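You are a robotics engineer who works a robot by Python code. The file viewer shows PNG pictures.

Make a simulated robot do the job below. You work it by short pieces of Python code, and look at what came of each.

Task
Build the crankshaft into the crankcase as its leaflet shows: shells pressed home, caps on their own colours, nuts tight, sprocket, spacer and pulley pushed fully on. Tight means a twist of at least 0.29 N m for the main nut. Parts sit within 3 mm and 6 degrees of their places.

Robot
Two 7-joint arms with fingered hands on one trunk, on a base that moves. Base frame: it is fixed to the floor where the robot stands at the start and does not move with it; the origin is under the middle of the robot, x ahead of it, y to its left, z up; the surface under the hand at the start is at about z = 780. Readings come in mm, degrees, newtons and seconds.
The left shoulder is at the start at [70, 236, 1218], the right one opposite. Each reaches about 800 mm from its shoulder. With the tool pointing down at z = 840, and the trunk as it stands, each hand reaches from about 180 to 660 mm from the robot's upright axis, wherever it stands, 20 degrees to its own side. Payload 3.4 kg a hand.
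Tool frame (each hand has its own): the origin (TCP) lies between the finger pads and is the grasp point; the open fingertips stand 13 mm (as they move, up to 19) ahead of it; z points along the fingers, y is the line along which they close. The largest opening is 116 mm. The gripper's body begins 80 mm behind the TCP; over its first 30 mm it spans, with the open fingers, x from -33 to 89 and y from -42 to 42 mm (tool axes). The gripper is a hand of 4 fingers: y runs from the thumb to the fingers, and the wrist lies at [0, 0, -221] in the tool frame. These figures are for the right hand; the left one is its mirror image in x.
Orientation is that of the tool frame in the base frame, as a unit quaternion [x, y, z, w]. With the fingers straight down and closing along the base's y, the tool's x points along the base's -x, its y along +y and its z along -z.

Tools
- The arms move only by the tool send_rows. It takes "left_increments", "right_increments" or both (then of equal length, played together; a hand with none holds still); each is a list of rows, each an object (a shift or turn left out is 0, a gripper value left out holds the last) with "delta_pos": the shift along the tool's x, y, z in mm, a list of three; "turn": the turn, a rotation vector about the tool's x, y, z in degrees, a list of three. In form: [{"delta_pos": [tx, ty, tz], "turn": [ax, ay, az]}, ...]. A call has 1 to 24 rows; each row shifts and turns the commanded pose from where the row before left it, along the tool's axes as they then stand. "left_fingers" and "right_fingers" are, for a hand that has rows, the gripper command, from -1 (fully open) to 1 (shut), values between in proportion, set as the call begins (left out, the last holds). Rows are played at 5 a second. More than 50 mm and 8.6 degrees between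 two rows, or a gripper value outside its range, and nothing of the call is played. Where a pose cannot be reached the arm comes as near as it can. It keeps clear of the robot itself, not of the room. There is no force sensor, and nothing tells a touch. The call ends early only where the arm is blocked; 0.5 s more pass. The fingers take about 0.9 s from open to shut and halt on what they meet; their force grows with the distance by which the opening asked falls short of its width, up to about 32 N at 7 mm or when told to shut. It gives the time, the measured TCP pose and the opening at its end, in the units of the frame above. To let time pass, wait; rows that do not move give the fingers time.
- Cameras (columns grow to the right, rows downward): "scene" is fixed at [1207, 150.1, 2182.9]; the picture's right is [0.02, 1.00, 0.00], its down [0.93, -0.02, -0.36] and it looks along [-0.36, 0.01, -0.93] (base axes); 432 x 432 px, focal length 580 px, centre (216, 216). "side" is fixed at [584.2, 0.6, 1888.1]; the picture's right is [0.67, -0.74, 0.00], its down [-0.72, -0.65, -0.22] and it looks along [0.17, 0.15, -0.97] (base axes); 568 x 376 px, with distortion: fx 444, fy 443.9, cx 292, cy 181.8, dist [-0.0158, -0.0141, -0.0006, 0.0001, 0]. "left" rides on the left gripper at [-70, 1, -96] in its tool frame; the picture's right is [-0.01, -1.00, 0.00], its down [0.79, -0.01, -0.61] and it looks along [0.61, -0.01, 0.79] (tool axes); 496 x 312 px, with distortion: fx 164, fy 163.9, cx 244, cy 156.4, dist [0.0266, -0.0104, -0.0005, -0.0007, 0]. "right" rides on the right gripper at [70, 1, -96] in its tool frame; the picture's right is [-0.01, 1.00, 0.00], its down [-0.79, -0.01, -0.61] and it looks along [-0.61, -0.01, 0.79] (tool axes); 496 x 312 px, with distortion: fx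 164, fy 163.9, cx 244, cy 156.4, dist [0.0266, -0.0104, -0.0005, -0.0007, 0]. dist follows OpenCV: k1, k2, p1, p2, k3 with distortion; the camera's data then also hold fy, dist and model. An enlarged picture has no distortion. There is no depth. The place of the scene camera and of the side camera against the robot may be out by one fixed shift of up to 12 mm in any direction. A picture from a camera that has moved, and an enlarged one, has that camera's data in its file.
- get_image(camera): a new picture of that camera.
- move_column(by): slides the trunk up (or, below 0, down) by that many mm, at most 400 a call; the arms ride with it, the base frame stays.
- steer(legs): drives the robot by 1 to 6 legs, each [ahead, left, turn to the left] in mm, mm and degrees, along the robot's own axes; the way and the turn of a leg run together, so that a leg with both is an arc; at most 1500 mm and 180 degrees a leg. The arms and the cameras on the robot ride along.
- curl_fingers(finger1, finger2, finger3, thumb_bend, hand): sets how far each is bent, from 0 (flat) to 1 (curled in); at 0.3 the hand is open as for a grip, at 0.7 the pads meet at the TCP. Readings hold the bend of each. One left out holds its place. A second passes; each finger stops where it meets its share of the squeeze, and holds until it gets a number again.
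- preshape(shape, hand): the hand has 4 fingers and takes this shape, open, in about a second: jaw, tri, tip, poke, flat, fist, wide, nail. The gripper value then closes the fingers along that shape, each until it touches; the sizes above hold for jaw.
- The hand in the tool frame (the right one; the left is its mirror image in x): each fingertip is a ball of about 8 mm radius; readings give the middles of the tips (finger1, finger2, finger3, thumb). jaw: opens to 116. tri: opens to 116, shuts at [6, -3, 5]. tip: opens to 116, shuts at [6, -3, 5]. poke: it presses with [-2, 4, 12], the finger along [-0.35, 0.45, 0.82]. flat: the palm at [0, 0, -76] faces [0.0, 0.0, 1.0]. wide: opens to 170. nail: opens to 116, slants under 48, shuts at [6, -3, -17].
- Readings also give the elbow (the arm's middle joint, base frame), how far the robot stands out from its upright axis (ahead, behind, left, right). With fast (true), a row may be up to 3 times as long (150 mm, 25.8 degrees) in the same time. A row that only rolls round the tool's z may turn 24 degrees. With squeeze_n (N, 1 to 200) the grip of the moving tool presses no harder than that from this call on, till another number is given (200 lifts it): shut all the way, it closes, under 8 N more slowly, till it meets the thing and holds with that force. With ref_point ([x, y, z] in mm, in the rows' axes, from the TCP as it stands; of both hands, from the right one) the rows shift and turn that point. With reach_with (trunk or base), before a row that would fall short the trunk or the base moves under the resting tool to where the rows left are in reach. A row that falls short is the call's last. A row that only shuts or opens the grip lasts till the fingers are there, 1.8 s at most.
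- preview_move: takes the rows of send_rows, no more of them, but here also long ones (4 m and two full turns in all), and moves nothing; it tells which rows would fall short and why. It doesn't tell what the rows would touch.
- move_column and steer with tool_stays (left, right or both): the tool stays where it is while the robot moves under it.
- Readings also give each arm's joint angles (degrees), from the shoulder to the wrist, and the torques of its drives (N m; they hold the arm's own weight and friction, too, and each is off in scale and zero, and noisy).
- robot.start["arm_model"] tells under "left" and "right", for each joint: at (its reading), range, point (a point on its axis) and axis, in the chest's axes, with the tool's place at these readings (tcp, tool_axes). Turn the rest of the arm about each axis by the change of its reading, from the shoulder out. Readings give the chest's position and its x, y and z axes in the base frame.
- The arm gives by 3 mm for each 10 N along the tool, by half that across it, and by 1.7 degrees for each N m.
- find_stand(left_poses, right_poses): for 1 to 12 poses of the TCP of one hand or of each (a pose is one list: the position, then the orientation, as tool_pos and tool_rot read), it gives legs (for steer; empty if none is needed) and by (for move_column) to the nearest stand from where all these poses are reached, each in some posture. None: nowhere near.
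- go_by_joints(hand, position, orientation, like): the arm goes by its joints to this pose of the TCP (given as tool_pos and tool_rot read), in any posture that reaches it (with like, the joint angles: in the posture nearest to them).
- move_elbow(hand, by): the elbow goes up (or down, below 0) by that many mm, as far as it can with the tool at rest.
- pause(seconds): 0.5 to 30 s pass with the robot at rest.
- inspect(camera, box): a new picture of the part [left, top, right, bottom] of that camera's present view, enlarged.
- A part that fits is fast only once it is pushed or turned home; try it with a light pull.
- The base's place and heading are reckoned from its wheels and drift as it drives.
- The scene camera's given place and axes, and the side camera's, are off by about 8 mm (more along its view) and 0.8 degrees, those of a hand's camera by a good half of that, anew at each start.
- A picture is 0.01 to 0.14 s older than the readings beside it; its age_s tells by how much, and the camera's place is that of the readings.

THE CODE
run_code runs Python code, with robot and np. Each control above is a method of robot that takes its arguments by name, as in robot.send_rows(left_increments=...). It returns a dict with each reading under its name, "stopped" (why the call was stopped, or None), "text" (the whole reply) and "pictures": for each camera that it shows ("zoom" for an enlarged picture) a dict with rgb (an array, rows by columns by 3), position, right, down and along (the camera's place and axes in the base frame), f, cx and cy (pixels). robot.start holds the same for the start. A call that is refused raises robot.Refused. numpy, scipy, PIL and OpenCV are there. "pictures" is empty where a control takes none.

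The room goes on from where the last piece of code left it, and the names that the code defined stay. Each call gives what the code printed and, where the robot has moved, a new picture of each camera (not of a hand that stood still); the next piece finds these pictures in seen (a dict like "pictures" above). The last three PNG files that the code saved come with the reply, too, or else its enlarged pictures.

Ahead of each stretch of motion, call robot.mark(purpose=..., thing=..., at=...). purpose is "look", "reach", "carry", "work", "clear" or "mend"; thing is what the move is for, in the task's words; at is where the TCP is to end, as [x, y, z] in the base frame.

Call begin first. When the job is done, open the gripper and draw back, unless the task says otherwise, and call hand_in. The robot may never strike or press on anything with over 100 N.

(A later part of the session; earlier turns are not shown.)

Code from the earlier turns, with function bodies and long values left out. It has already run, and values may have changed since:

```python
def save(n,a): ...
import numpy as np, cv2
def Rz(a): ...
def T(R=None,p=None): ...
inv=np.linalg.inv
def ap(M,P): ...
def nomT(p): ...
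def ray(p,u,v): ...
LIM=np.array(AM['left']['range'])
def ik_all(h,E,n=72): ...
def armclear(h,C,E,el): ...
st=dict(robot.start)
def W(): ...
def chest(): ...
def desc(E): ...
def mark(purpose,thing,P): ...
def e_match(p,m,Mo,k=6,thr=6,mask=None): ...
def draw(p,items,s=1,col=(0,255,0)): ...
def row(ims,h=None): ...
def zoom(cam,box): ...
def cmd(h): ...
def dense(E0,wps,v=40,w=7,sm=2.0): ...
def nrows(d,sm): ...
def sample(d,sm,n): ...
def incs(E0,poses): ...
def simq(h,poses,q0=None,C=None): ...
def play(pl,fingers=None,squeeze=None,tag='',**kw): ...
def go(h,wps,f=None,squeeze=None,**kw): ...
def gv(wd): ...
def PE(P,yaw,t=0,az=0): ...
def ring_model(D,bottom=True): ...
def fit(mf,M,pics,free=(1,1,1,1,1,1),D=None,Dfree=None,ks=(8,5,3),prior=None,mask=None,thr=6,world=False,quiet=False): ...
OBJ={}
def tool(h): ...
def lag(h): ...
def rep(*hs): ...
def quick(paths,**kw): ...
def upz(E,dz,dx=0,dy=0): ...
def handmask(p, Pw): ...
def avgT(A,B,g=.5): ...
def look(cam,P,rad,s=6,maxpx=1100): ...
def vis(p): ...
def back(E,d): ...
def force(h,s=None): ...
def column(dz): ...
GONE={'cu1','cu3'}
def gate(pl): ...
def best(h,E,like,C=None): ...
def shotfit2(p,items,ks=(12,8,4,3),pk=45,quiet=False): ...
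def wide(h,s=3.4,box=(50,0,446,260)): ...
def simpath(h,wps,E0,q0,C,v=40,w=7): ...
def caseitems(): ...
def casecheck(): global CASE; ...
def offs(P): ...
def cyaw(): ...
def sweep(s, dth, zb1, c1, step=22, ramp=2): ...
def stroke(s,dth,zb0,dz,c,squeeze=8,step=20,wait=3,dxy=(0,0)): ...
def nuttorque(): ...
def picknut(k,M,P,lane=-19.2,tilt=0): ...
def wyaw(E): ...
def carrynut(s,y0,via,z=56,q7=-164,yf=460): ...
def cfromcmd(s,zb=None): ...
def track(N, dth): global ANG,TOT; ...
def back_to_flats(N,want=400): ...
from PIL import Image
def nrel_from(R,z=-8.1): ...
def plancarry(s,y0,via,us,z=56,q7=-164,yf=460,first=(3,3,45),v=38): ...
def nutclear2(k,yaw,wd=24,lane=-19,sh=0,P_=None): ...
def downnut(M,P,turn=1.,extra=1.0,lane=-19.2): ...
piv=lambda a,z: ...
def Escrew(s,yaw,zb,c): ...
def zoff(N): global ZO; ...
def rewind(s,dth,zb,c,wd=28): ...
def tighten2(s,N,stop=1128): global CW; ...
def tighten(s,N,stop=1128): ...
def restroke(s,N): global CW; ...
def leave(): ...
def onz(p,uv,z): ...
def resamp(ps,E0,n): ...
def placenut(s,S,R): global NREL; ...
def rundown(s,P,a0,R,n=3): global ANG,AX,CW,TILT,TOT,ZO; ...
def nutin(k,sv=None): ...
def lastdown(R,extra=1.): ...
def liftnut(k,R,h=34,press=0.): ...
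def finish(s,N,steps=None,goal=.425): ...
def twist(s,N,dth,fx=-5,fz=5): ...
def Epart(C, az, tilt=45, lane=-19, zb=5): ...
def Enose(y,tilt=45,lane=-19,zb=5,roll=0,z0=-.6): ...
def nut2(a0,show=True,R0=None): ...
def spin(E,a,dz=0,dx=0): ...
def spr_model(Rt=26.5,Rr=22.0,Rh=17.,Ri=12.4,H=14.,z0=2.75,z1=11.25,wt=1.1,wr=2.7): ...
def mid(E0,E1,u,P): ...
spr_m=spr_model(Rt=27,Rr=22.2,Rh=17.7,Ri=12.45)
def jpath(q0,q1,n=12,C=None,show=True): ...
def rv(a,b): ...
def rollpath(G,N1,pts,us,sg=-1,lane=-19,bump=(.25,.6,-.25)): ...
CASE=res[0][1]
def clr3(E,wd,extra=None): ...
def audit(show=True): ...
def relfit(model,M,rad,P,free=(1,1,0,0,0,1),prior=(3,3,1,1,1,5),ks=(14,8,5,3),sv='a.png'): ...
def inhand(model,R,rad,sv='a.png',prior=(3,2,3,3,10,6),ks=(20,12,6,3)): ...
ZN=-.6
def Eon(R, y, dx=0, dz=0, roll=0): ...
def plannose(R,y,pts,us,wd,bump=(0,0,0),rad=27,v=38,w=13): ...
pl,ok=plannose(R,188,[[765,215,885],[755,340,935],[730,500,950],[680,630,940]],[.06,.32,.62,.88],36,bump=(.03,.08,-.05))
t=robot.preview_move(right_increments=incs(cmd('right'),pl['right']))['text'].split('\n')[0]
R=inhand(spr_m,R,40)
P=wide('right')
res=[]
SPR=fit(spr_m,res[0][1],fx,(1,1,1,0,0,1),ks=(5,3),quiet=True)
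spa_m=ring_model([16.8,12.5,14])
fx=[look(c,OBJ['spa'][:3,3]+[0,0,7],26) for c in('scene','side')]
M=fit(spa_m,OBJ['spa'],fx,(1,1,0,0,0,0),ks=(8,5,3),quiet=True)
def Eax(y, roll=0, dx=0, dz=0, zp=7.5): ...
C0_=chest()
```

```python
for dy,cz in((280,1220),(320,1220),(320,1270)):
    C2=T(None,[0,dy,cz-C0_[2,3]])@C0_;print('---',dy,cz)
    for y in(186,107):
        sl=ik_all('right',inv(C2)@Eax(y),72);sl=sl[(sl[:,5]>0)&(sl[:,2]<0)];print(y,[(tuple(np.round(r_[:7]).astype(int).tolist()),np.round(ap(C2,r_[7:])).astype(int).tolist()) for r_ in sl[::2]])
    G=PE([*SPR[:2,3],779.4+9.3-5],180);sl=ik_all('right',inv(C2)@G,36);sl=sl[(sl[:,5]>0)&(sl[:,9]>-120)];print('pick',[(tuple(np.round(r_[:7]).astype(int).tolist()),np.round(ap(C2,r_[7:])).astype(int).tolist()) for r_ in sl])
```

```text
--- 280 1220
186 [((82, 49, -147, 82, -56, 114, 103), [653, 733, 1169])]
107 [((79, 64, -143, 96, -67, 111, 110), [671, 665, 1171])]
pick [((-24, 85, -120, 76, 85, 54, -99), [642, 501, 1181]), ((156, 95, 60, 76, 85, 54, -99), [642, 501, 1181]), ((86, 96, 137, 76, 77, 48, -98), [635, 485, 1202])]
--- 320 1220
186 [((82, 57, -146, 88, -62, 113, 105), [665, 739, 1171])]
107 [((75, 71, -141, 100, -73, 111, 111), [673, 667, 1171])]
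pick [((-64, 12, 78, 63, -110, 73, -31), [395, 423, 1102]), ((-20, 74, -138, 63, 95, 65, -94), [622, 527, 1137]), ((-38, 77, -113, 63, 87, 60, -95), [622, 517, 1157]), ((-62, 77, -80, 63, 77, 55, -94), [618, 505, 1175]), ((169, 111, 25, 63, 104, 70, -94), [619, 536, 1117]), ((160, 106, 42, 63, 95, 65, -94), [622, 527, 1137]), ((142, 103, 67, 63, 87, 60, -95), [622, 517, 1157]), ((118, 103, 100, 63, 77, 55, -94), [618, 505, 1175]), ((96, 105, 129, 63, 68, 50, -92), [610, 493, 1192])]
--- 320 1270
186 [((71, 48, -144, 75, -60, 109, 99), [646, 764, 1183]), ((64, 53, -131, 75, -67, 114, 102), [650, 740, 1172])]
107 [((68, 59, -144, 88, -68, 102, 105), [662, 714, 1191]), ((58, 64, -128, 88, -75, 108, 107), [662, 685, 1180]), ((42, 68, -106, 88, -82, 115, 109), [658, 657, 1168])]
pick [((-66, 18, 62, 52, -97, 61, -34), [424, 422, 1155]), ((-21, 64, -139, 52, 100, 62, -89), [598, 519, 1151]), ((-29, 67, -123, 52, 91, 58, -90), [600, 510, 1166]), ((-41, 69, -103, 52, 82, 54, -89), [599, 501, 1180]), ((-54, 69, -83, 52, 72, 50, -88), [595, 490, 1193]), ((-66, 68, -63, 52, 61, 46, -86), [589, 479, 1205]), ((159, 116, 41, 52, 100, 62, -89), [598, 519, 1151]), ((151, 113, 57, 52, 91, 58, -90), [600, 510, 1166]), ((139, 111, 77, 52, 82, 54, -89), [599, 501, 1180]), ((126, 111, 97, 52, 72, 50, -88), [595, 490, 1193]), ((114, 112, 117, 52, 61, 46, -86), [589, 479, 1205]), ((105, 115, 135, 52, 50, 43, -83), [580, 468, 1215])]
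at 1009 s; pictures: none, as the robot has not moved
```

```python
def Cat(x,y,hd,z): return T(Rz(hd),[x,y,z])
print(C0_[:3,3],np.degrees(np.arctan2(C0_[1,0],C0_[0,0])))
for x,y,hd,cz in((170,560,90,1220),(170,600,90,1220),(170,560,90,1270),(165,520,100,1220),(165,560,100,1220),(155,500,110,1220),(155,540,110,1220)):
    C2=Cat(x,y,hd,cz);print('---',x,y,hd,cz,np.round(ap(C2,[66.6,-236,0])))
    for yy in(186,107):
        sl=ik_all('right',inv(C2)@Eax(yy),72);sl=sl[(sl[:,5]>0)&(sl[:,2]<0)];print(yy,[tuple(np.round(r_[:7]).astype(int).tolist()) for r_ in sl[::2]])
```

```text
[ 158.74  375.24 1219.9 ] 68.57376400502963
--- 170 560 90 1220 [ 406.  627. 1220.]
186 [(75, 69, -139, 81, -55, 114, 103)]
107 [(70, 80, -137, 96, -62, 108, 109), (18, 83, -79, 96, -68, 114, 112)]
--- 170 600 90 1220 [ 406.  667. 1220.]
186 [(79, 74, -145, 88, -58, 110, 103)]
107 [(74, 84, -145, 100, -66, 104, 108), (-23, 85, -42, 100, -72, 110, 111)]
--- 170 560 90 1270 [ 406.  627. 1270.]
186 [(66, 57, -142, 68, -49, 108, 95), (58, 61, -127, 68, -56, 112, 98)]
107 [(63, 67, -140, 84, -56, 100, 102), (48, 72, -119, 84, -63, 105, 105), (25, 74, -90, 84, -70, 111, 108)]
--- 165 520 100 1220 [ 386.  627. 1220.]
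186 [(77, 75, -147, 77, -52, 112, 96)]
107 [(26, 88, -94, 93, -62, 107, 104), (-48, 82, -14, 93, -68, 113, 107)]
--- 165 560 100 1220 [ 386.  667. 1220.]
186 [(72, 82, -142, 84, -57, 109, 99), (14, 84, -77, 84, -64, 115, 102)]
107 [(-63, 92, -12, 97, -62, 100, 102)]
--- 155 500 110 1220 [ 354.  643. 1220.]
186 [(63, 84, -138, 74, -52, 110, 89), (-6, 85, -62, 74, -59, 115, 92)]
107 [(-57, 93, -26, 89, -52, 97, 92)]
--- 155 540 110 1220 [ 354.  683. 1220.]
186 [(-43, 88, -31, 80, -58, 108, 91), (-64, 81, -3, 80, -65, 113, 95)]
107 [(-58, 95, -33, 93, -51, 89, 89), (57, 94, -141, 93, -58, 95, 93)]
at 1009 s; pictures: none, as the robot has not moved
```

```python
res=[]
for hd,x in((69,158),(80,165),(90,170)):
  for y in(620,680,740,800):
    for cz in(1220,1270,1320):
        C2=Cat(x,y,hd,cz);m=[];qs=[]
        for yy in(186,107):
            sl=ik_all('right',inv(C2)@Eax(yy),120);sl=sl[(sl[:,5]>0)&(sl[:,2]<0)&(sl[:,0]>30)]
            if not len(sl): m.append(-1);qs.append(None);continue
            mg=np.minimum(sl[:,:7]-LIM[:,0],LIM[:,1]-sl[:,:7]).min(1);m.append(mg.max());qs.append(tuple(np.round(sl[mg.argmax(),:7]).astype(int).tolist()))
        res.append((round(min(m)),hd,y,cz,qs))
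for r_ in res: print(r_)
```

```text
(-1, 69, 620, 1220, [None, (79, 59, -142, 92, -62, 113, 109)])
(1, 69, 620, 1270, [(70, 36, -145, 61, -52, 114, 94), (68, 51, -138, 79, -62, 109, 104)])
(-1, 69, 620, 1320, [None, (59, 41, -139, 64, -59, 106, 97)])
(1, 69, 680, 1220, [(81, 55, -144, 86, -61, 114, 105), (76, 69, -141, 99, -71, 111, 110)])
(4, 69, 680, 1270, [(69, 48, -141, 73, -61, 111, 99), (66, 60, -139, 87, -69, 105, 106)])
(6, 69, 680, 1320, [(59, 38, -141, 56, -57, 109, 92), (55, 51, -135, 72, -67, 102, 100)])
(3, 69, 740, 1220, [(79, 66, -144, 94, -69, 112, 106), (67, 80, -134, 103, -81, 111, 110)])
(7, 69, 740, 1270, [(66, 58, -138, 82, -69, 108, 102), (57, 69, -132, 91, -78, 104, 106)])
(10, 69, 740, 1320, [(55, 49, -134, 66, -67, 105, 96), (47, 59, -128, 77, -75, 100, 101)])
(4, 69, 800, 1220, [(75, 77, -142, 99, -79, 111, 106), (34, 88, -106, 105, -90, 108, 106)])
(10, 69, 800, 1270, [(62, 66, -137, 87, -75, 104, 102), (45, 76, -125, 94, -85, 100, 104)])
(14, 69, 800, 1320, [(50, 56, -132, 72, -73, 101, 97), (41, 64, -128, 80, -79, 94, 100)])
(1, 80, 620, 1220, [(78, 63, -141, 85, -58, 114, 105), (74, 75, -140, 99, -67, 109, 111)])
(6, 80, 620, 1270, [(67, 54, -140, 72, -55, 109, 99), (59, 66, -131, 87, -65, 104, 106)])
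(7, 80, 620, 1320, [(56, 43, -140, 55, -51, 108, 91), (51, 55, -132, 72, -61, 100, 100)])
(4, 80, 680, 1220, [(74, 74, -139, 93, -66, 111, 107), (51, 85, -120, 104, -76, 108, 110)])
(9, 80, 680, 1270, [(63, 64, -136, 81, -63, 106, 102), (49, 74, -126, 92, -72, 100, 106)])
(12, 80, 680, 1320, [(53, 53, -135, 66, -58, 102, 95), (44, 62, -128, 78, -67, 95, 101)])
(-1, 80, 740, 1220, [(71, 82, -140, 99, -74, 108, 107), None])
(14, 80, 740, 1270, [(57, 71, -133, 87, -70, 101, 102), (40, 78, -123, 94, -77, 94, 105)])
(17, 80, 740, 1320, [(45, 61, -128, 73, -66, 98, 97), (33, 67, -121, 80, -73, 91, 100)])
(-1, 80, 800, 1220, [None, (60, 93, -145, 106, -87, 94, 105)])
(18, 80, 800, 1270, [(44, 78, -124, 91, -76, 97, 102), (34, 80, -125, 95, -80, 86, 103)])
(17, 80, 800, 1320, [(35, 66, -122, 76, -72, 94, 97), (31, 67, -130, 81, -72, 81, 98)])
(4, 90, 620, 1220, [(70, 79, -136, 91, -62, 111, 105), (44, 88, -115, 102, -70, 104, 109)])
(10, 90, 620, 1270, [(58, 68, -132, 78, -59, 105, 99), (47, 76, -126, 90, -65, 97, 104)])
(13, 90, 620, 1320, [(49, 56, -132, 62, -53, 102, 92), (38, 65, -122, 76, -61, 94, 99)])
(8, 90, 680, 1220, [(55, 87, -125, 97, -69, 107, 105), (30, 91, -110, 105, -73, 95, 106)])
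(15, 90, 680, 1270, [(49, 75, -126, 85, -64, 100, 100), (34, 80, -120, 93, -69, 91, 103)])
(19, 90, 680, 1320, [(42, 63, -128, 70, -58, 96, 94), (34, 67, -126, 79, -62, 86, 97)])
(-1, 90, 740, 1220, [None, (38, 93, -129, 106, -77, 87, 104)])
(14, 90, 740, 1270, [(38, 79, -122, 89, -69, 94, 100), (37, 79, -133, 94, -69, 80, 100)])
(13, 90, 740, 1320, [(31, 68, -120, 75, -64, 91, 95), (31, 66, -134, 80, -60, 76, 95)])
(-1, 90, 800, 1220, [(57, 94, -143, 103, -78, 92, 101), None])
(8, 90, 800, 1270, [(31, 81, -123, 91, -71, 85, 98), (32, 76, -139, 93, -68, 69, 97)])
(-1, 90, 800, 1320, [(33, 66, -134, 77, -59, 80, 91), None])
at 1009 s; pictures: none, as the robot has not moved
```

```python
def simbase(E,q,Ca,Cb,n=14):
    for u in np.linspace(0,1,n):
        o=simq('right',[E],q,avgT(Ca,Cb,u))[0];q=o[0]
    print('stay ->',np.round(q).astype(int),round(o[2],1));return q
def pathclr(E0,wps,wd,v=40,w=7,skip=()):
    d=dense(E0,wps,v,w);ps=sample(d,2,nrows(d,2));print([list(clr3(e,wd,skip).items())[0] for e in ps[::2]])
Ca=upz(chest(),100);Cb=Cat(170,625,90,1320);E0=upz(cmd('right'),100);ZB=779.4
G=PE([*SPR[:2,3],ZB+9.3-5],172)
mids=rollpath(E0,G,[[680,610,1000],[700,470,990],[672,330,940]],[.25,.6,.92],sg=1,bump=(0,0,0))
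wp=[(e,38,13) for e in mids]+[(upz(G,70,4,8),30,10),(upz(G,24),12,8),G]
q=simpath('right',wp,E0,None,Ca);pathclr(E0,wp,54,skip=('spr',))
H=PE([705,500,985],168);wp=[(upz(G,40),12,8),(PE([665,300,900],170),35,8),(H,38,8)]
q=simpath('right',wp,G,q,Ca);pathclr(G,wp,34,skip=('spr',))
q=simbase(H,q,Ca,Cb)
N1=Eax(188);wp=[(mid(H,N1,.45,[690,640,965]),30,8),(mid(H,N1,.85,[630,700,925]),25,8),(Eax(204,dx=3,dz=3),14,8),(N1,9,8),(Eax(107),9,8)]
q=simpath('right',wp,H,q,Cb);pathclr(H,wp,34)
```

```text
23 leaf 92 err 1.3 end [  60   98 -147  105 -161   11  141] [ 647.  223. 1309.] margin [83 13  0 19  3  6 31]
[('nose', 80.8), ('nose', 77.3), ('case', 82.6), ('case', 67.3), ('case', 91.2), ('case', 72.5), ('case', 59.0), ('case', 52.8), ('leaf', 14.2), ('leaf', 0.2), ('leaf', -3.6), ('bench', -10.8)]
14 leaf 95 err 0.0 end [ 25 105 -56 116 -90  58  97] [ 654.  247. 1369.] margin [84 29  0 20  3 57 31]
[('bench', -8.0), ('leaf', -4.6), ('leaf', 8.1), ('case', 43.7), ('case', 47.2), ('case', 55.9), ('case', 65.5)]
stay -> [  38  147 -133  112  -24   22   -1] 0.0
26 leaf 366 err 90.2 end [ -8  65 -59  76 -83 109 104] [ 645.  689. 1183.] margin [ 1  3 16 25 79  0 62]
[('case', 64.2), ('case', 51.9), ('case', 59.1), ('nose', 69.8), ('nose', 58.8), ('nose', 60.1), ('nose', 45.1), ('nose', 30.9), ('nose', 18.5), ('nose', 11.1), ('nose', 11.1), ('nose', 11.1), ('case', 7.9)]
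at 1009 s; pictures: none, as the robot has not moved
```

```python
N1=Eax(188);Vb=PE([0,0,0],165)
Hb=T(avgT(Vb,N1,.45)[:3,:3],[640,722,1030]);Ha=Ca@inv(Cb)@Hb;print(desc(Ha))
sl=ik_all('right',inv(Cb)@Hb,72);sl=sl[(sl[:,5]>0)&(sl[:,2]<0)&(sl[:,0]>0)]
down=[(T(avgT(Vb,N1,.85)[:3,:3],[612,700,945]),20,8),(Eax(204,dx=2,dz=6),14,8),(N1,9,8)]
for r_ in sl[::2]:
    print(np.round(r_[:7]).astype(int),end=' -> ');simpath('right',down+[(Eax(107),9,8)],Hb,r_[:7],Cb)
for yaw in(172,215,260):
    G=PE([*SPR[:2,3],ZB+9.3+5],yaw);print('yaw',yaw,clr3(G,54,('spr',)))
    mids=rollpath(E0,G,[[680,610,1000],[700,470,990],[672,330,940]],[.25,.6,.92],sg=1,bump=(0,0,0))
    wp=[(e,38,13) for e in mids]+[(upz(G,70,4,8),30,10),(upz(G,24),12,8),G]
    q=simpath('right',wp,E0,None,Ca)
    q=simpath('right',[(upz(G,40),12,8),(mid(G,Ha,.4,[640,275,930]),25,8),(Ha,25,8)],G,q,Ca)
    q=simpath('right',down+[(Eax(107),9,8)],Hb,q,Cb)
```

```text
[ 631.4   293.18 1029.61] yaw 143.6 tilt 40.6 az -126
[  2 125 -58 119 -61  70  97] -> 21 leaf 505 err 0.0 end [ 14  68 -89  76 -73 102 102] [ 649.  723. 1194.] margin [54 24 58 26 83  0 65]
[ 17 121 -66 119 -68  77 100] -> 21 leaf 505 err 0.0 end [ 14  68 -89  76 -73 102 102] [ 649.  723. 1194.] margin [74 29 58 26 85  0 66]
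[ 34 118 -77 119 -74  85 103] -> 21 leaf 505 err 0.0 end [ 15  68 -91  76 -72 101 102] [ 649.  725. 1195.] margin [81 32 56 26 89  1 65]
[ 54 117 -90 119 -80  93 105] -> 21 leaf 505 err 0.0 end [  27   67 -108   76  -67   97  101] [ 648.  744. 1199.] margin [93 33 39 26 84  5 65]
[  74  118 -103  119  -86  101  106] -> 21 leaf 505 err 0.0 end [  41   64 -128   76  -59   92   98] [ 643.  770. 1203.] margin [97 32 19 26 79 10 64]
[  91  120 -114  119  -91  110  106] -> 21 leaf 501 err 0.0 end [  50   59 -144   76  -51   87   95] [ 634.  796. 1204.] margin [79 29  3 26 73  6 64]
yaw 172 {'leaf': -4.6, 'bench': -0.8, 'tray': 5.0}
23 leaf 89 err 0.0 end [  62  102 -147  107 -152   13  129] [ 639.  209. 1317.] margin [83 11  0 19 12  6 43]
14 leaf 94 err 0.0 end [ 32 118 -75 119 -74  84 103] [ 623.  213. 1411.] margin [97 26  2 19 13 31 44]
21 leaf 505 err 0.0 end [ 14  68 -89  76 -73 102 102] [ 649.  723. 1194.] margin [80 31 58 26 88  0 65]
yaw 215 {'bench': -0.8, 'tray': 3.4, 'leaf': 34.9}
22 leaf 91 err 0.0 end [  62  102 -147  107 -152   13   86] [ 639.  209. 1317.] margin [85 13  0 20 12  6 86]
16 leaf 94 err 0.0 end [ 42 117 -82 119 -77  88 104] [ 620.  198. 1395.] margin [104  27   2  17  13  27  68]
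21 leaf 505 err 0.0 end [ 18  68 -95  76 -71 100 102] [ 649.  730. 1196.] margin [84 32 52 26 87  2 65]
yaw 260 {'bench': -0.8, 'tray': 18.3, 'leaf': 33.6}
22 leaf 92 err 0.0 end [  62  102 -147  107 -152   13   41] [ 639.  209. 1317.] margin [88 16  0 21 12  6 98]
21 leaf 94 err 0.0 end [ 56 116 -92 119 -81  94 105] [ 614.  182. 1372.] margin [109  27   2  14  13  21  67]
21 leaf 505 err 0.0 end [  29   67 -110   76  -66   97  100] [ 648.  747. 1199.] margin [95 33 37 26 83  6 65]
at 1009 s; pictures: none, as the robot has not moved
```

```python
G=PE([*SPR[:2,3],ZB+9.3+5],255)
for dz in(0,50,100):
    C_=upz(chest(),dz);print('dz',dz)
    for nm,E in(('G',G),('up',upz(G,70))):
        sl=ik_all('right',inv(C_)@E,48);sl=sl[(sl[:,2]<0)&(sl[:,9]>-160)&(sl[:,5]>0)];print(nm,[(tuple(np.round(r_[:7]).astype(int).tolist()),round(armclear('right',C_,E,r_[7:]))) for r_ in sl])
    E0=upz(cmd('right'),dz);mids=rollpath(E0,G,[[670,630,985],[700,470,990],[672,330,940]],[.25,.6,.92],sg=1,bump=(0,0,0))
    wp=[(upz(back(E0,20),30),20,10)]+[(e,38,13) for e in mids]+[(upz(G,70,4,8),30,10),(upz(G,24),12,8),G]
    d=dense(E0,wp);ps=sample(d,2,nrows(d,2));sq=simq('right',ps,None,C_);print([tuple(np.round(x[0]).astype(int).tolist()) for x in sq][::3],np.round(sq[-1][0]),round(min(x[3] for x in sq)))
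```

```text
dz 0
G [((-56, 127, -56, 125, 114, 29, 168), 95), ((-46, 123, -62, 125, 116, 23, 162), 95), ((-34, 120, -69, 125, 120, 17, 154), 95), ((-20, 118, -78, 125, 129, 12, 140), 95), ((-5, 117, -88, 125, 153, 8, 111), 95), ((10, 118, -98, 125, -163, 7, 63), 95), ((24, 119, -108, 125, -134, 11, 29), 93), ((36, 122, -116, 125, -121, 16, 12), 88), ((47, 125, -122, 125, -116, 21, 3), 82), ((57, 129, -127, 125, -114, 27, -4), 77), ((65, 134, -130, 125, -114, 33, -9), 71), ((72, 138, -132, 125, -114, 39, -13), 65), ((79, 143, -133, 125, -116, 44, -17), 59)]
up [((3, 134, -93, 134, -61, 1, -38), 95), ((13, 135, -98, 134, -90, 7, -13), 95), ((23, 136, -103, 134, -93, 14, -13), 95), ((33, 138, -107, 134, -95, 20, -15), 95), ((41, 140, -111, 134, -97, 27, -17), 95), ((50, 143, -114, 134, -99, 33, -18), 95), ((58, 146, -116, 134, -101, 40, -20), 95)]
[(78, 33, -99, 53, -79, 110, -76), (83, 37, -98, 57, -78, 113, -70), (90, 61, -98, 79, -82, 110, -49), (93, 90, -97, 105, -88, 105, -33), (93, 119, -98, 123, -94, 95, -24), (91, 145, -105, 132, -101, 82, -24), (65, 147, -115, 134, -102, 48, -20), (68, 144, -124, 130, -109, 43, -17), (73, 138, -132, 125, -115, 39, -13)] [  73.  138. -132.  125. -115.   39.  -13.] 64
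dz 50
G [((-60, 115, -47, 116, 124, 22, 155), 95), ((-46, 111, -55, 116, 130, 18, 144), 95), ((-29, 108, -69, 116, 141, 13, 128), 95), ((-7, 106, -86, 116, 162, 10, 102), 95), ((36, 110, -120, 116, -144, 13, 39), 93), ((51, 114, -130, 116, -131, 17, 21), 88), ((62, 118, -137, 116, -125, 21, 9), 83), ((71, 123, -141, 116, -122, 27, 1), 78), ((78, 128, -143, 116, -121, 32, -5), 72), ((84, 134, -144, 116, -121, 37, -11), 66), ((89, 139, -144, 116, -121, 42, -16), 62), ((94, 144, -144, 116, -122, 47, -20), 58)]
up [((-47, 128, -63, 127, 110, 26, 169), 95), ((-37, 126, -69, 127, 112, 20, 163), 95), ((-25, 123, -76, 127, 116, 15, 154), 95), ((-12, 122, -84, 127, 129, 9, 138), 95), ((14, 123, -101, 127, -139, 7, 37), 95), ((26, 125, -108, 127, -120, 12, 13), 95), ((37, 127, -114, 127, -113, 18, 3), 95), ((47, 130, -120, 127, -111, 24, -4), 95), ((56, 134, -123, 127, -110, 30, -9), 95), ((64, 138, -126, 127, -111, 36, -13), 95), ((71, 142, -128, 127, -112, 42, -17), 95), ((78, 147, -129, 127, -113, 48, -20), 95)]
[(78, 33, -99, 53, -79, 110, -76), (82, 38, -99, 57, -79, 112, -70), (85, 64, -99, 82, -84, 102, -47), (87, 94, -99, 107, -91, 95, -31), (84, 123, -104, 124, -98, 80, -22), (82, 141, -116, 129, -106, 64, -21), (82, 146, -131, 127, -115, 51, -20), (87, 144, -139, 121, -120, 47, -18)] [  91.  142. -144.  116. -122.   45.  -17.] 60
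dz 100
G [((-50, 98, -46, 106, 149, 13, 120), 95)]
up [((-60, 121, -50, 120, 120, 26, 162), 95), ((-49, 117, -56, 120, 123, 21, 154), 95), ((-35, 113, -66, 120, 130, 16, 142), 95), ((-18, 111, -78, 120, 144, 11, 123), 95), ((20, 112, -107, 120, -155, 10, 53), 95), ((36, 114, -118, 120, -135, 14, 28), 95), ((49, 118, -126, 120, -125, 18, 14), 95), ((59, 122, -132, 120, -121, 24, 4), 95), ((68, 127, -136, 120, -119, 29, -3), 95), ((75, 132, -138, 120, -118, 34, -8), 95), ((81, 137, -139, 120, -119, 40, -13), 95), ((87, 142, -140, 120, -120, 45, -18), 95)]
[(78, 33, -99, 53, -79, 110, -76), (81, 36, -99, 55, -79, 111, -72), (80, 55, -101, 71, -84, 98, -53), (81, 85, -101, 99, -91, 88, -34), (77, 111, -106, 117, -98, 73, -22), (74, 129, -118, 123, -106, 54, -15), (76, 132, -136, 120, -117, 39, -9), (82, 129, -146, 114, -122, 33, -6), (62, 102, -147, 107, -152, 13, 46)] [  62.  102. -147.  107. -152.   13.   46.] 92
at 1009 s; pictures: none, as the robot has not moved
```

```python
A=upz(G,60);qA=best('right',A,[28,135,-106,133,-97,16,-10])[:7];print(np.round(qA));simpath('right',[(G,10,8)],A,qA,chest())
E0=cmd('right')
for nm,wp in(('direct',[]),('via',[(upz(back(E0,15),25),18,10),(rollpath(E0,G,[[668,625,1010]],[.22],sg=1,bump=(0,0,0))[0],32,12)]),('via2',[(upz(back(E0,15),25),18,10)]+[(e,36,12) for e in rollpath(E0,G,[[668,625,1000],[705,500,1010]],[.22,.5],sg=1,bump=(0,0,0))])):
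    q=simpath('right',wp,E0,None,chest()) if wp else st['right_joint angles']
    ps=jpath(q,qA,12,show=False);print(nm,[(np.round(e[:3,3]).astype(int).tolist(),list(clr3(e,54,('spr',)).items())[0]) for e in ps])
```

```text
[  28.  135. -106.  133.  -98.   16.   -9.]
8 leaf 86 err 0.0 end [  40  123 -118  125 -120   18    9] [ 596.  175. 1308.] margin [ 94  13  29  12  44  97 163]
direct [([601, 677, 893], ('nose', 29.9)), ([625, 640, 849], ('nose', 16.6)), ([645, 597, 812], ('bin', -15.2)), ([660, 550, 783], ('bin', -43.3)), ([670, 501, 761], ('bin', -51.0)), ([675, 452, 748], ('bench', -61.5)), ([676, 406, 743], ('bench', -65.5)), ([673, 363, 747], ('bench', -60.9)), ([667, 326, 758], ('bench', -48.4)), ([659, 296, 775], ('bench', -28.8)), ([650, 273, 798], ('bench', -3.4)), ([640, 259, 825], ('tray', 22.1)), ([630, 253, 854], ('leaf', 34.0))]
8 leaf 306 err 0.0 end [ 93  53 -99  70 -80 115 -58] [ 659.  453. 1224.] margin [77 56 48 51 84  0 97]
via [([679, 641, 1005], ('nose', 95.1)), ([690, 612, 952], ('nose', 61.0)), ([697, 577, 905], ('bin', 29.4)), ([700, 539, 865], ('bin', -3.5)), ([699, 498, 833], ('bin', -31.0)), ([695, 456, 809], ('bin', -19.5)), ([689, 414, 794], ('bin', -25.4)), ([680, 375, 788], ('bench', -17.8)), ([671, 339, 789], ('bench', -15.1)), ([660, 308, 797], ('bench', -4.9)), ([650, 283, 811], ('bench', 11.7)), ([639, 264, 831], ('tray', 29.5)), ([630, 253, 854], ('leaf', 34.0))]
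12 leaf 224 err 0.0 end [ 96  88 -96 102 -87 109 -38] [ 671.  287. 1220.] margin [74 56 48 42 77  1 96]
via2 [([722, 510, 1010], ('case', 80.6)), ([718, 495, 970], ('case', 60.4)), ([713, 477, 935], ('case', 47.0)), ([706, 455, 904], ('bin', 28.4)), ([698, 432, 878], ('bin', 3.6)), ([689, 407, 858], ('bin', -13.9)), ([680, 381, 843], ('bin', -1.1)), ([670, 356, 833], ('bin', 20.2)), ([661, 331, 828], ('tray', 26.3)), ([652, 308, 828], ('tray', 27.1)), ([644, 287, 833], ('bench', 35.3)), ([636, 268, 842], ('tray', 41.6)), ([630, 253, 854], ('leaf', 34.0))]
at 1009 s; pictures: none, as the robot has not moved
```

```python
for dz in(70,85,100):
  for pts in([[670,630,985],[700,470,990],[672,330,940]],[[690,630,985],[745,470,990],[715,310,930]]):
    C_=upz(chest(),dz);E0=upz(cmd('right'),dz);mids=rollpath(E0,G,pts,[.25,.6,.92],sg=1,bump=(0,0,0))
    wp=[(e,38,13) for e in mids]+[(upz(G,60,8,6),30,10),(upz(G,24),12,8),G]
    d=dense(E0,wp);ps=sample(d,2,nrows(d,2));sq=simq('right',ps,None,C_);print(dz,len(ps),[tuple(np.round(x[0]).astype(int).tolist()) for x in sq][-7::2],round(min(x[3] for x in sq)),round(max(x[2] for x in sq),1),min(list(clr3(e,54,('spr',)).values())[0] for e in ps[:-5]))
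```

```text
70 22 [(80, 139, -129, 124, -113, 50, -17), (83, 139, -137, 121, -118, 44, -15), (87, 137, -143, 117, -121, 41, -14), (75, 120, -147, 113, -125, 25, 5)] 74 0.0 47.5
70 23 [(80, 138, -128, 122, -110, 49, -19), (82, 139, -137, 121, -117, 43, -15), (86, 137, -143, 117, -121, 41, -14), (99, 146, -147, 113, -125, 48, -22)] 59 1.7 48.7
85 21 [(78, 134, -130, 122, -113, 46, -14), (81, 134, -140, 119, -118, 39, -12), (86, 132, -146, 115, -122, 36, -9), (68, 109, -147, 110, -136, 17, 24)] 81 0.0 49.3
85 23 [(78, 133, -130, 119, -111, 44, -16), (80, 134, -140, 118, -118, 38, -11), (85, 132, -147, 114, -122, 36, -9), (68, 109, -147, 110, -136, 17, 24)] 81 0.0 48.6
100 21 [(76, 130, -132, 120, -114, 41, -11), (80, 129, -142, 116, -120, 34, -7), (73, 116, -147, 112, -127, 22, 10), (63, 102, -147, 107, -152, 13, 46)] 92 0.0 49.3
100 23 [(75, 129, -132, 117, -111, 39, -13), (79, 128, -143, 116, -120, 33, -6), (72, 116, -147, 112, -128, 22, 11), (63, 102, -147, 107, -152, 13, 46)] 92 0.0 48.6
at 1009 s; pictures: none, as the robot has not moved
```

```python
mark('mend','sprocket',G[:3,3]);GONE.discard('spr')
column(100);E0=cmd('right');mids=rollpath(E0,G,[[670,630,985],[700,470,990],[672,330,940]],[.25,.6,.92],sg=1,bump=(0,0,0))
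pl=quick({'right':[(e,38,13) for e in mids]+[(upz(G,70,8,8),30,10),(upz(G,36),12,8)]})
t=robot.preview_move(right_increments=incs(cmd('right'),pl['right']))['text'].split('\n')[0];print(t);assert 'every row is in reach' in t
r=play(pl,{'right':gv(50)},200,fast=True);rep('right');assert not r.get('stopped')
q=look('right',SPR[:3,3],50);M=fit(spr_m,SPR,[q],(1,1,0,0,0,1),ks=(24,14,8,5,3),prior=[4,4,1,1,1,5],quiet=True,mask=handmask);R=inv(vis(q))@M;print(R[:3,3].round(1),len(e_match(q,spr_m,M,1.5,6,handmask)[0]));save('a.png',row([draw(q,[(spr_m,M)],3)],800))
```

```text
right 20 rows; min leaf 88 max err 0.0 end [  81  127 -146  114 -122   31   -4] [ 559.  125. 1319.] margin [85 13  1 21 42  7 98]
every row is in reach
right [625.44 252.42 830.5 ] yaw 255.1 tilt 0.1 az -171 w 49.5 q [  77  125 -145  115 -123   29   -2] elbow [ 566.  128. 1328.] leaf 90 lag [-2.88  0.96 -0.8  -0.05 -0.11 -0.14] t 1015.9 cz 1317.9
[ 3.6 -3.8 44.2] 18
at 1016 s; pictures: scene, right, left, side, a.png
```

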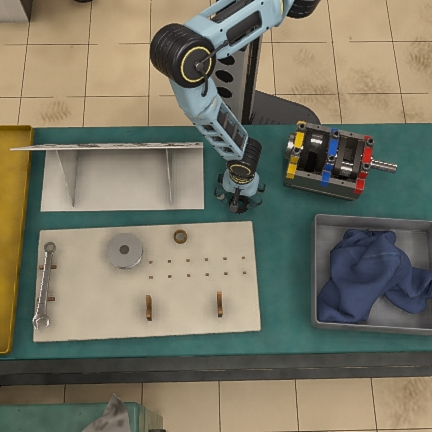

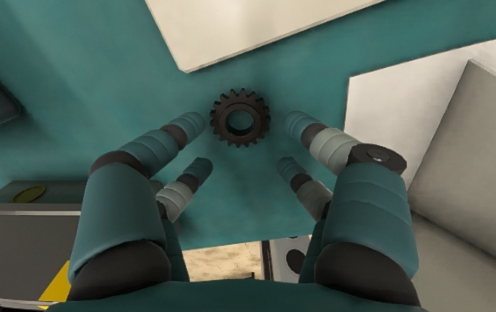

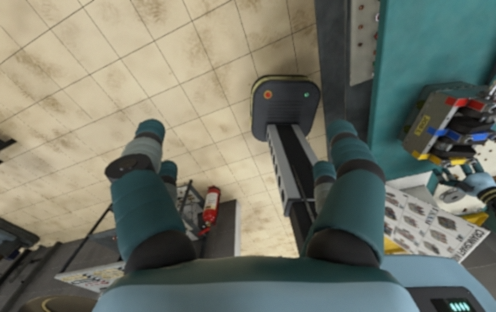

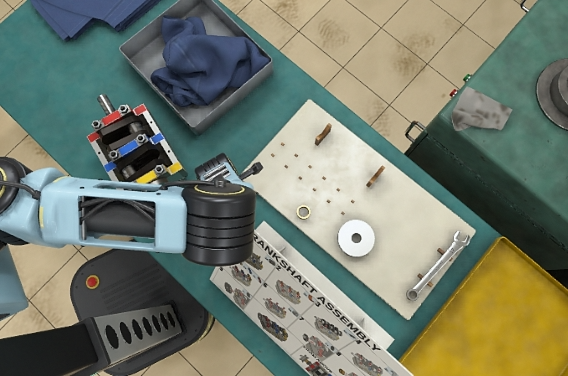

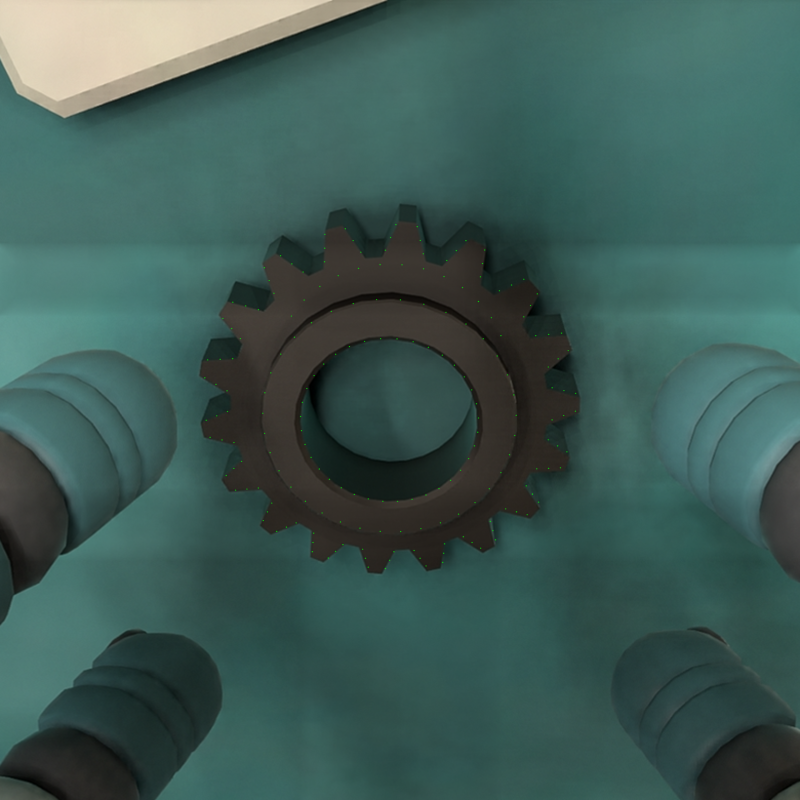

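```python
def partrel(model,M0,rad,sv='a.png',free=(1,1,0,0,0,1),ks=(24,14,8,5,3),prior=(4,4,1,1,1,5)):
    q=look('right',M0[:3,3],rad);M=fit(model,M0,[q],free,ks=ks,prior=list(prior),quiet=True,mask=handmask);R=inv(vis(q))@M
    print('in tool',R[:3,3].round(1),R[:3,2].round(3),len(e_match(q,model,M,1.5,4,handmask)[0]))
    if sv: save(sv,row([draw(q,[(model,M)],3)],800))
    return R
E=cmd('right');d=R[:3,3]-[0,0,7.3]
pl=quick({'right':[(E@T(None,[d[0]*.95,d[1]*.95,d[2]-22]),5),(E@T(None,[d[0]*.95,d[1]*.95,d[2]-11]),4)]},sm=.8);r=play(pl);rep('right');R=partrel(spr_m,SPR,46)
```

```text
right 7 rows; min leaf 90 max err 0.0 end [  67  108 -146  109 -134   17   24] [ 623.  184. 1321.] margin [ 91  23   1  30  30  86 148]
right [631.3  255.82 803.91] yaw 255.2 tilt 0.2 az 169 w 49.5 q [  68  106 -148  108 -136   16   26] elbow [ 627.  191. 1321.] leaf 96 lag [-1.54 -0.21 -0.11 -0.01 -0.16 -0.17] t 1017.8 cz 1322.0
in tool [-1.   1.  17.6] [-0.  0. -1.] 30
at 1018 s; pictures: scene, right, side, a.png
```

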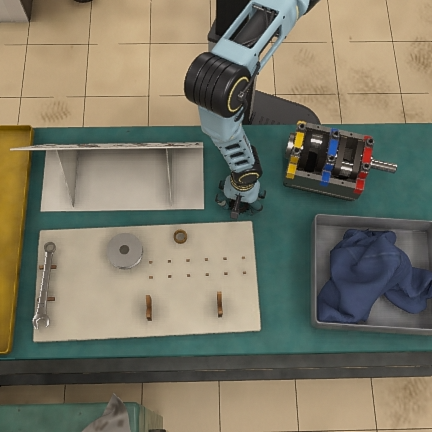

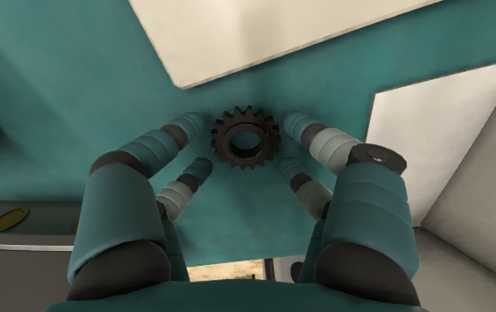

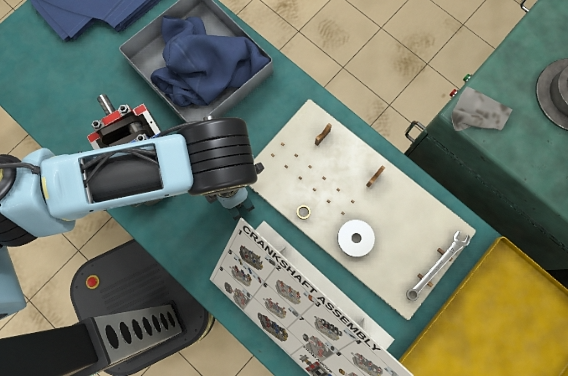

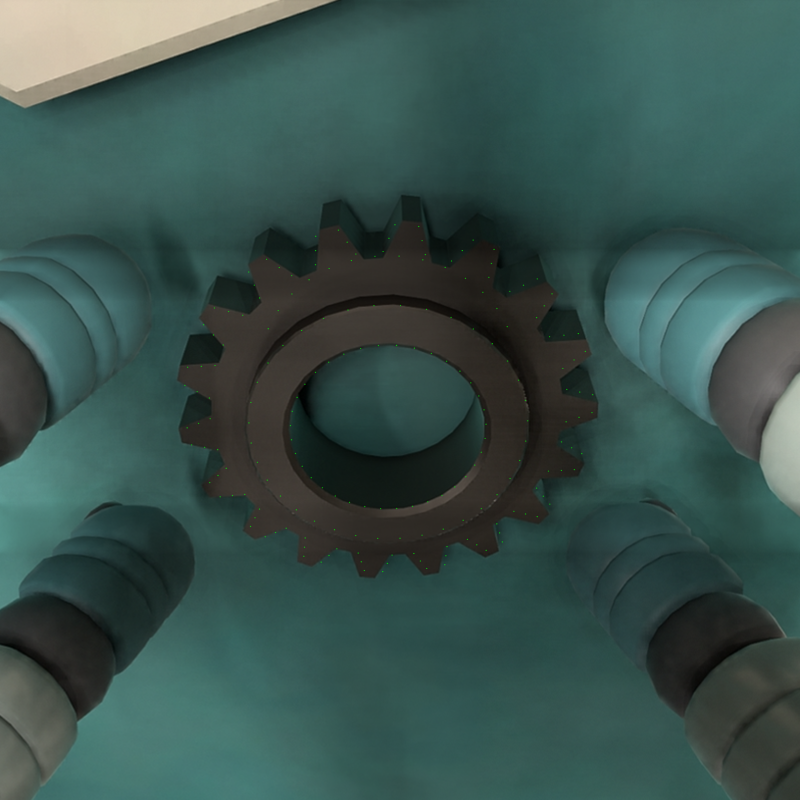

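```python
E=cmd('right');d=R[:3,3]-[0,0,7.3];f0=force('right');l0=np.array(lag('right'));Gc=E@T(None,[d[0]*.8,d[1]*.8,d[2]+1.2])
go('right',[(back(Gc,4),3.5),(Gc,2)],sm=.6);rep('right');print((force('right')-f0).round(1),(np.array(lag('right'))-l0).round(1));R=partrel(spr_m,SPR,46)
```

```text
right [630.35 256.01 792.71] yaw 255.1 tilt 0.2 az 171 w 49.5 q [  64  101 -148  106 -148   13   43] elbow [ 637.  210. 1316.] leaf 97 lag [-1.69 -0.93 -0.43 -0.02 -0.15 -0.15] t 1019.1 cz 1322.0
[-1.6  1.2  1.6  0.3  0.4 -0. ] [-0.1 -0.7 -0.3 -0.   0.   0. ]
in tool [0.2 1.  6.4] [-0.  0. -1.] 33
at 1019 s; pictures: scene, right, side, a.png
```

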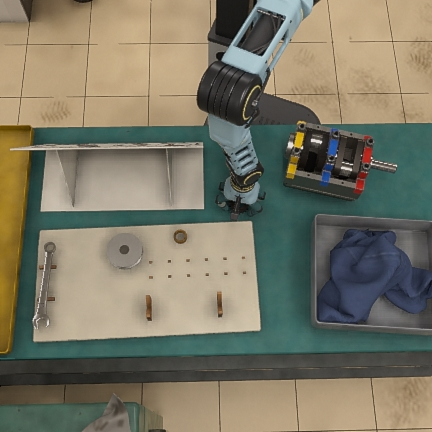

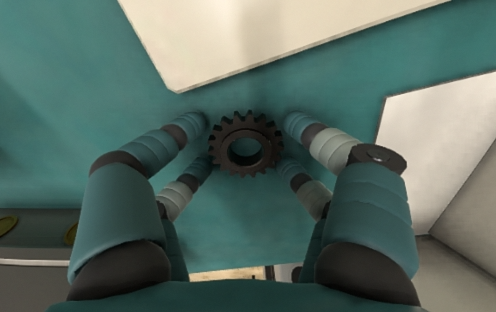

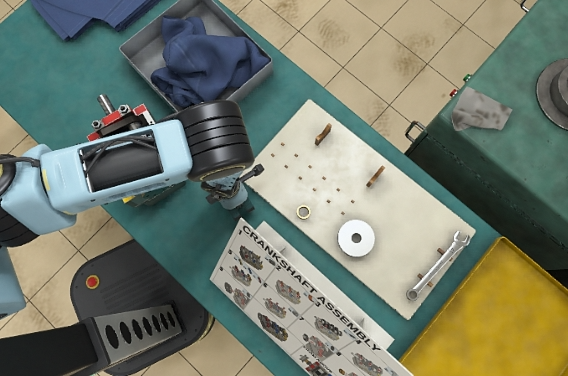

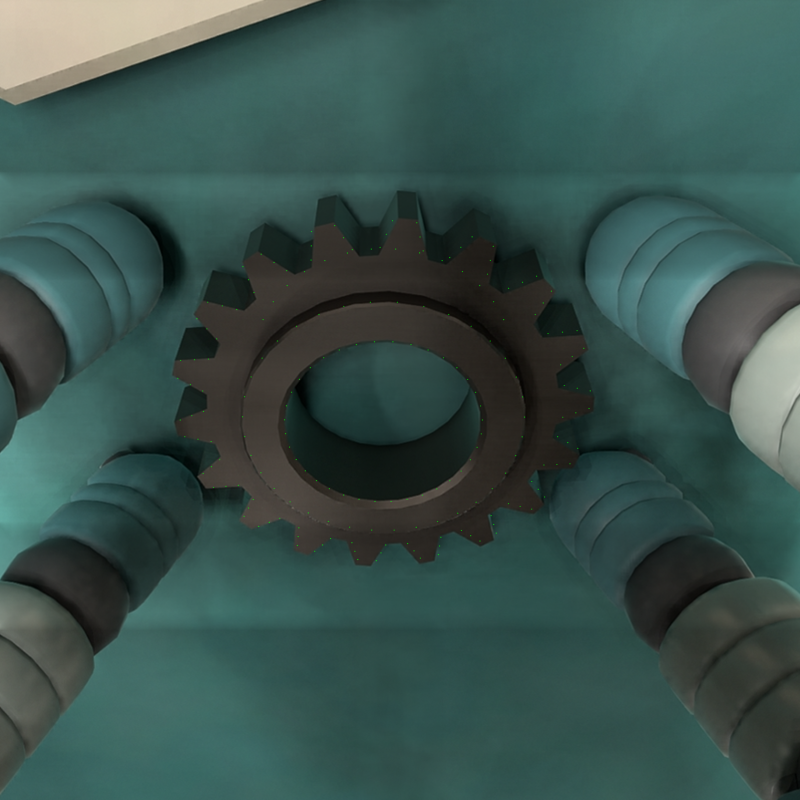

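```python
mark('carry','sprocket',Eax(107)[:3,3])
E=cmd('right')@T(None,[0,.6,0]);play({'right':[E]*8},{'right':1},200);print(st['right_fingertips'],force('right').round(1));GONE.add('spr')
R0=inhand(spr_m,R,44,None,prior=(2,2,1,2,2,4),ks=(10,6,3))
go('right',[upz(cmd('right'),34)],v=7,sm=1);rep('right');print(st['right_fingertips'],force('right').round(1));R=inhand(spr_m,R0,44,prior=(2,2,2,3,3,4),ks=(12,6,3))
```

```text
[[19.3, 24.0, 4.1], [-19.1, 25.5, 4.5], [-19.7, -24.0, 3.6], [20.1, -21.5, 3.3]] [-0.2 -0.2  4.2 -0.1 -0.2  0. ]
in tool [0.9 0.5 5.1] axis [-0.04  0.02 -1.  ] pitch -2.4 n 28
right [631.   254.26 825.18] yaw 255.3 tilt 0.2 az -156 w 34.7 q [  50  107 -132  112 -139   14   31] elbow [ 631.  196. 1345.] leaf 97 lag [-0.6  -0.01  1.11 -0.1  -0.12 -0.27] t 1023.0 cz 1322.0
[[19.3, 24.0, 4.1], [-19.1, 25.5, 4.5], [-19.7, -24.0, 3.6], [20.1, -21.5, 3.3]] [ 0.2  0.5 -2.9  0.1 -0.   0. ]
in tool [1.  0.6 4.9] axis [-0.05  0.01 -1.  ] pitch -2.6 n 29
at 1023 s; pictures: scene, right, side, a.png
```

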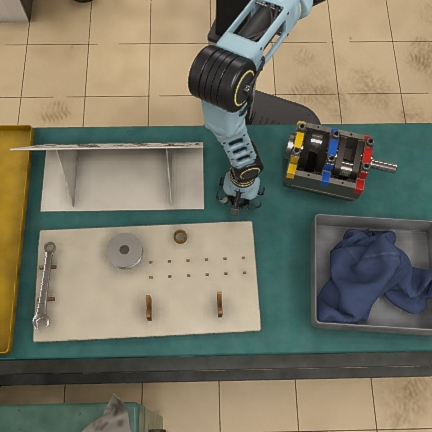

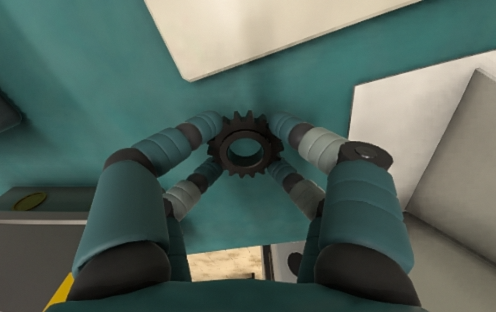

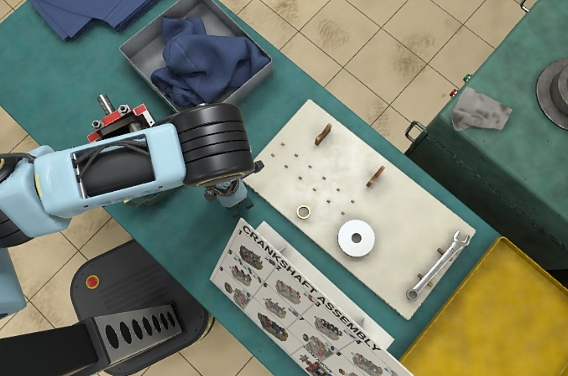

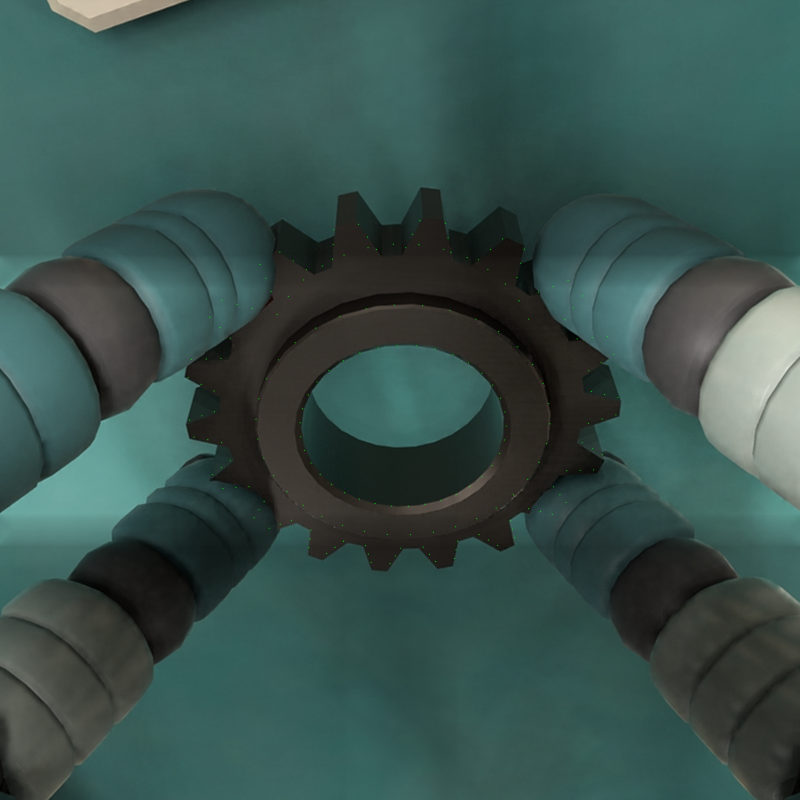

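```python
RS=R.copy();Ca=chest();Cb=Cat(160,628,90,Ca[2,3]);N1=Eax(188)
Hb=T(avgT(Vb,N1,.45)[:3,:3],[632,722,1030]);Ha=Ca@inv(Cb)@Hb;print(desc(Ha));Ec=cmd('right')
wp=[(mid(Ec,Ha,.4,[640,278,915]),25,8),(Ha,25,8)];pl=quick({'right':wp});print([list(clr3(e,32).items())[0] for e in pl['right'][::2]]);assert gate(pl)
r=play(pl);rep('right');assert not r.get('stopped');R=inhand(spr_m,RS,44,prior=(2,2,2,3,3,4),ks=(12,6,3))
q=simpath('right',down+[(Eax(107),9,8)],Hb,None,Cb)
print([list(clr3(avgT(Ca,Cb,u)@inv(Ca)@tool('right'),32).items())[0] for u in np.linspace(0,1,9)])
```

```text
[ 631.19  288.3  1029.4 ] yaw 143.6 tilt 40.6 az -126
right 17 rows; min leaf 99 max err 0.0 end [ 61 117 -95 119 -83  96 105] [ 610.  173. 1366.] margin [109  30  16  17  27  19  67]
[('tray', 31.5), ('leaf', 48.7), ('case', 62.4), ('case', 69.7), ('case', 68.8), ('case', 68.3), ('case', 75.0), ('case', 86.8), ('case', 94.0)]
right [ 630.1   289.23 1030.21] yaw 143.5 tilt 40.7 az -126 w 34.1 q [ 60 118 -94 120 -82  96 105] elbow [ 608.  176. 1365.] leaf 188 lag [ 0.44  1.43 -0.69  0.01  0.16  0.13] t 1027.1 cz 1317.3
in tool [-0.2  0.2  6. ] axis [-0.02  0.03 -1.  ] pitch -1.2 n 33
21 leaf 505 err 0.0 end [  31   66 -114   74  -65   96   98] [ 636.  754. 1201.] margin [97 32 33 26 82  6 66]
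[('case', 93.5), ('case', 74.7), ('case', 66.9), ('case', 59.9), ('case', 54.9), ('case', 58.3), ('case', 90.0), ('nose', 110.0), ('nose', 141.7)]
at 1027 s; pictures: scene, right, side, a.png
```

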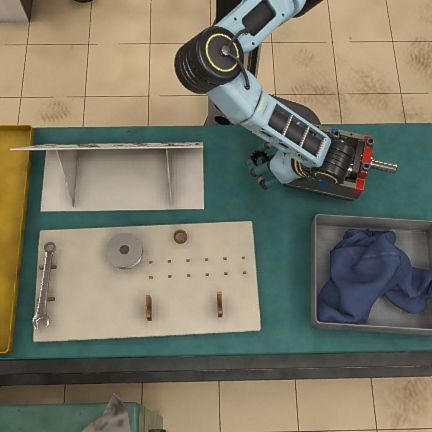

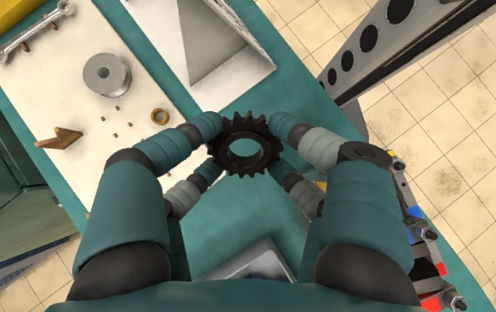

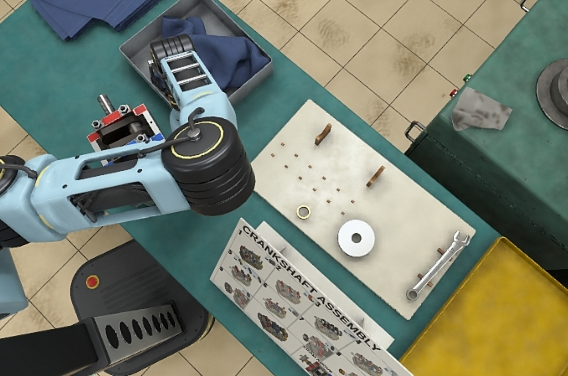

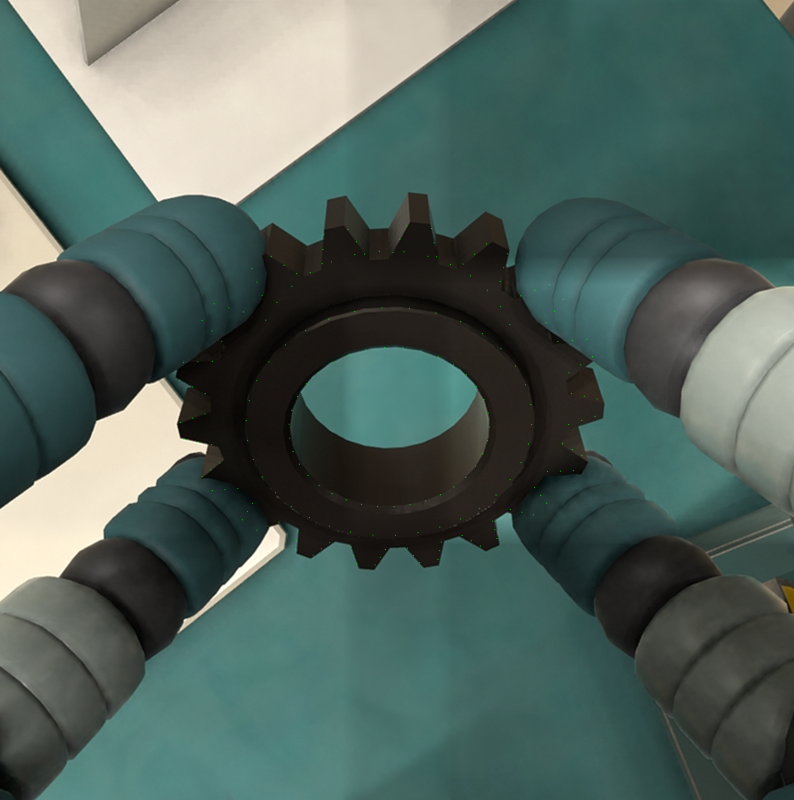

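```python
pL=robot.get_image(camera='left')['pictures']['left'];Image.fromarray(pL['rgb']).resize((1488,936),Image.LANCZOS).save('a.png')
pL2=zoom('left',[0,0,496,312]);Mc=W()@nomT(pL2)
for uv in[(244,2),(100,2),(20,2),(2,150),(330,2)]:
    dd=Mc[:3,:3]@np.array([(uv[0]-244)/164,(uv[1]-156)/164,1]);print(uv,np.round(Mc[:3,3]-dd*Mc[2,3]/dd[2]))
print(st['left_tool_pos'],st['left_elbow'],st['stands out'])
```

```text
(244, 2) [ 107. 1016.    0.]
(100, 2) [-670. 1312.    0.]
(20, 2) [-1102.  1477.     0.]
(2, 150) [-2449.   869.     0.]
(330, 2) [572. 839.   0.]
[26.2, 827.8, 1197.1] [-230.5, 721.9, 1289.3] [477.0, 263.0, 555.0, 564.0]
at 1027 s; pictures: a.png
```

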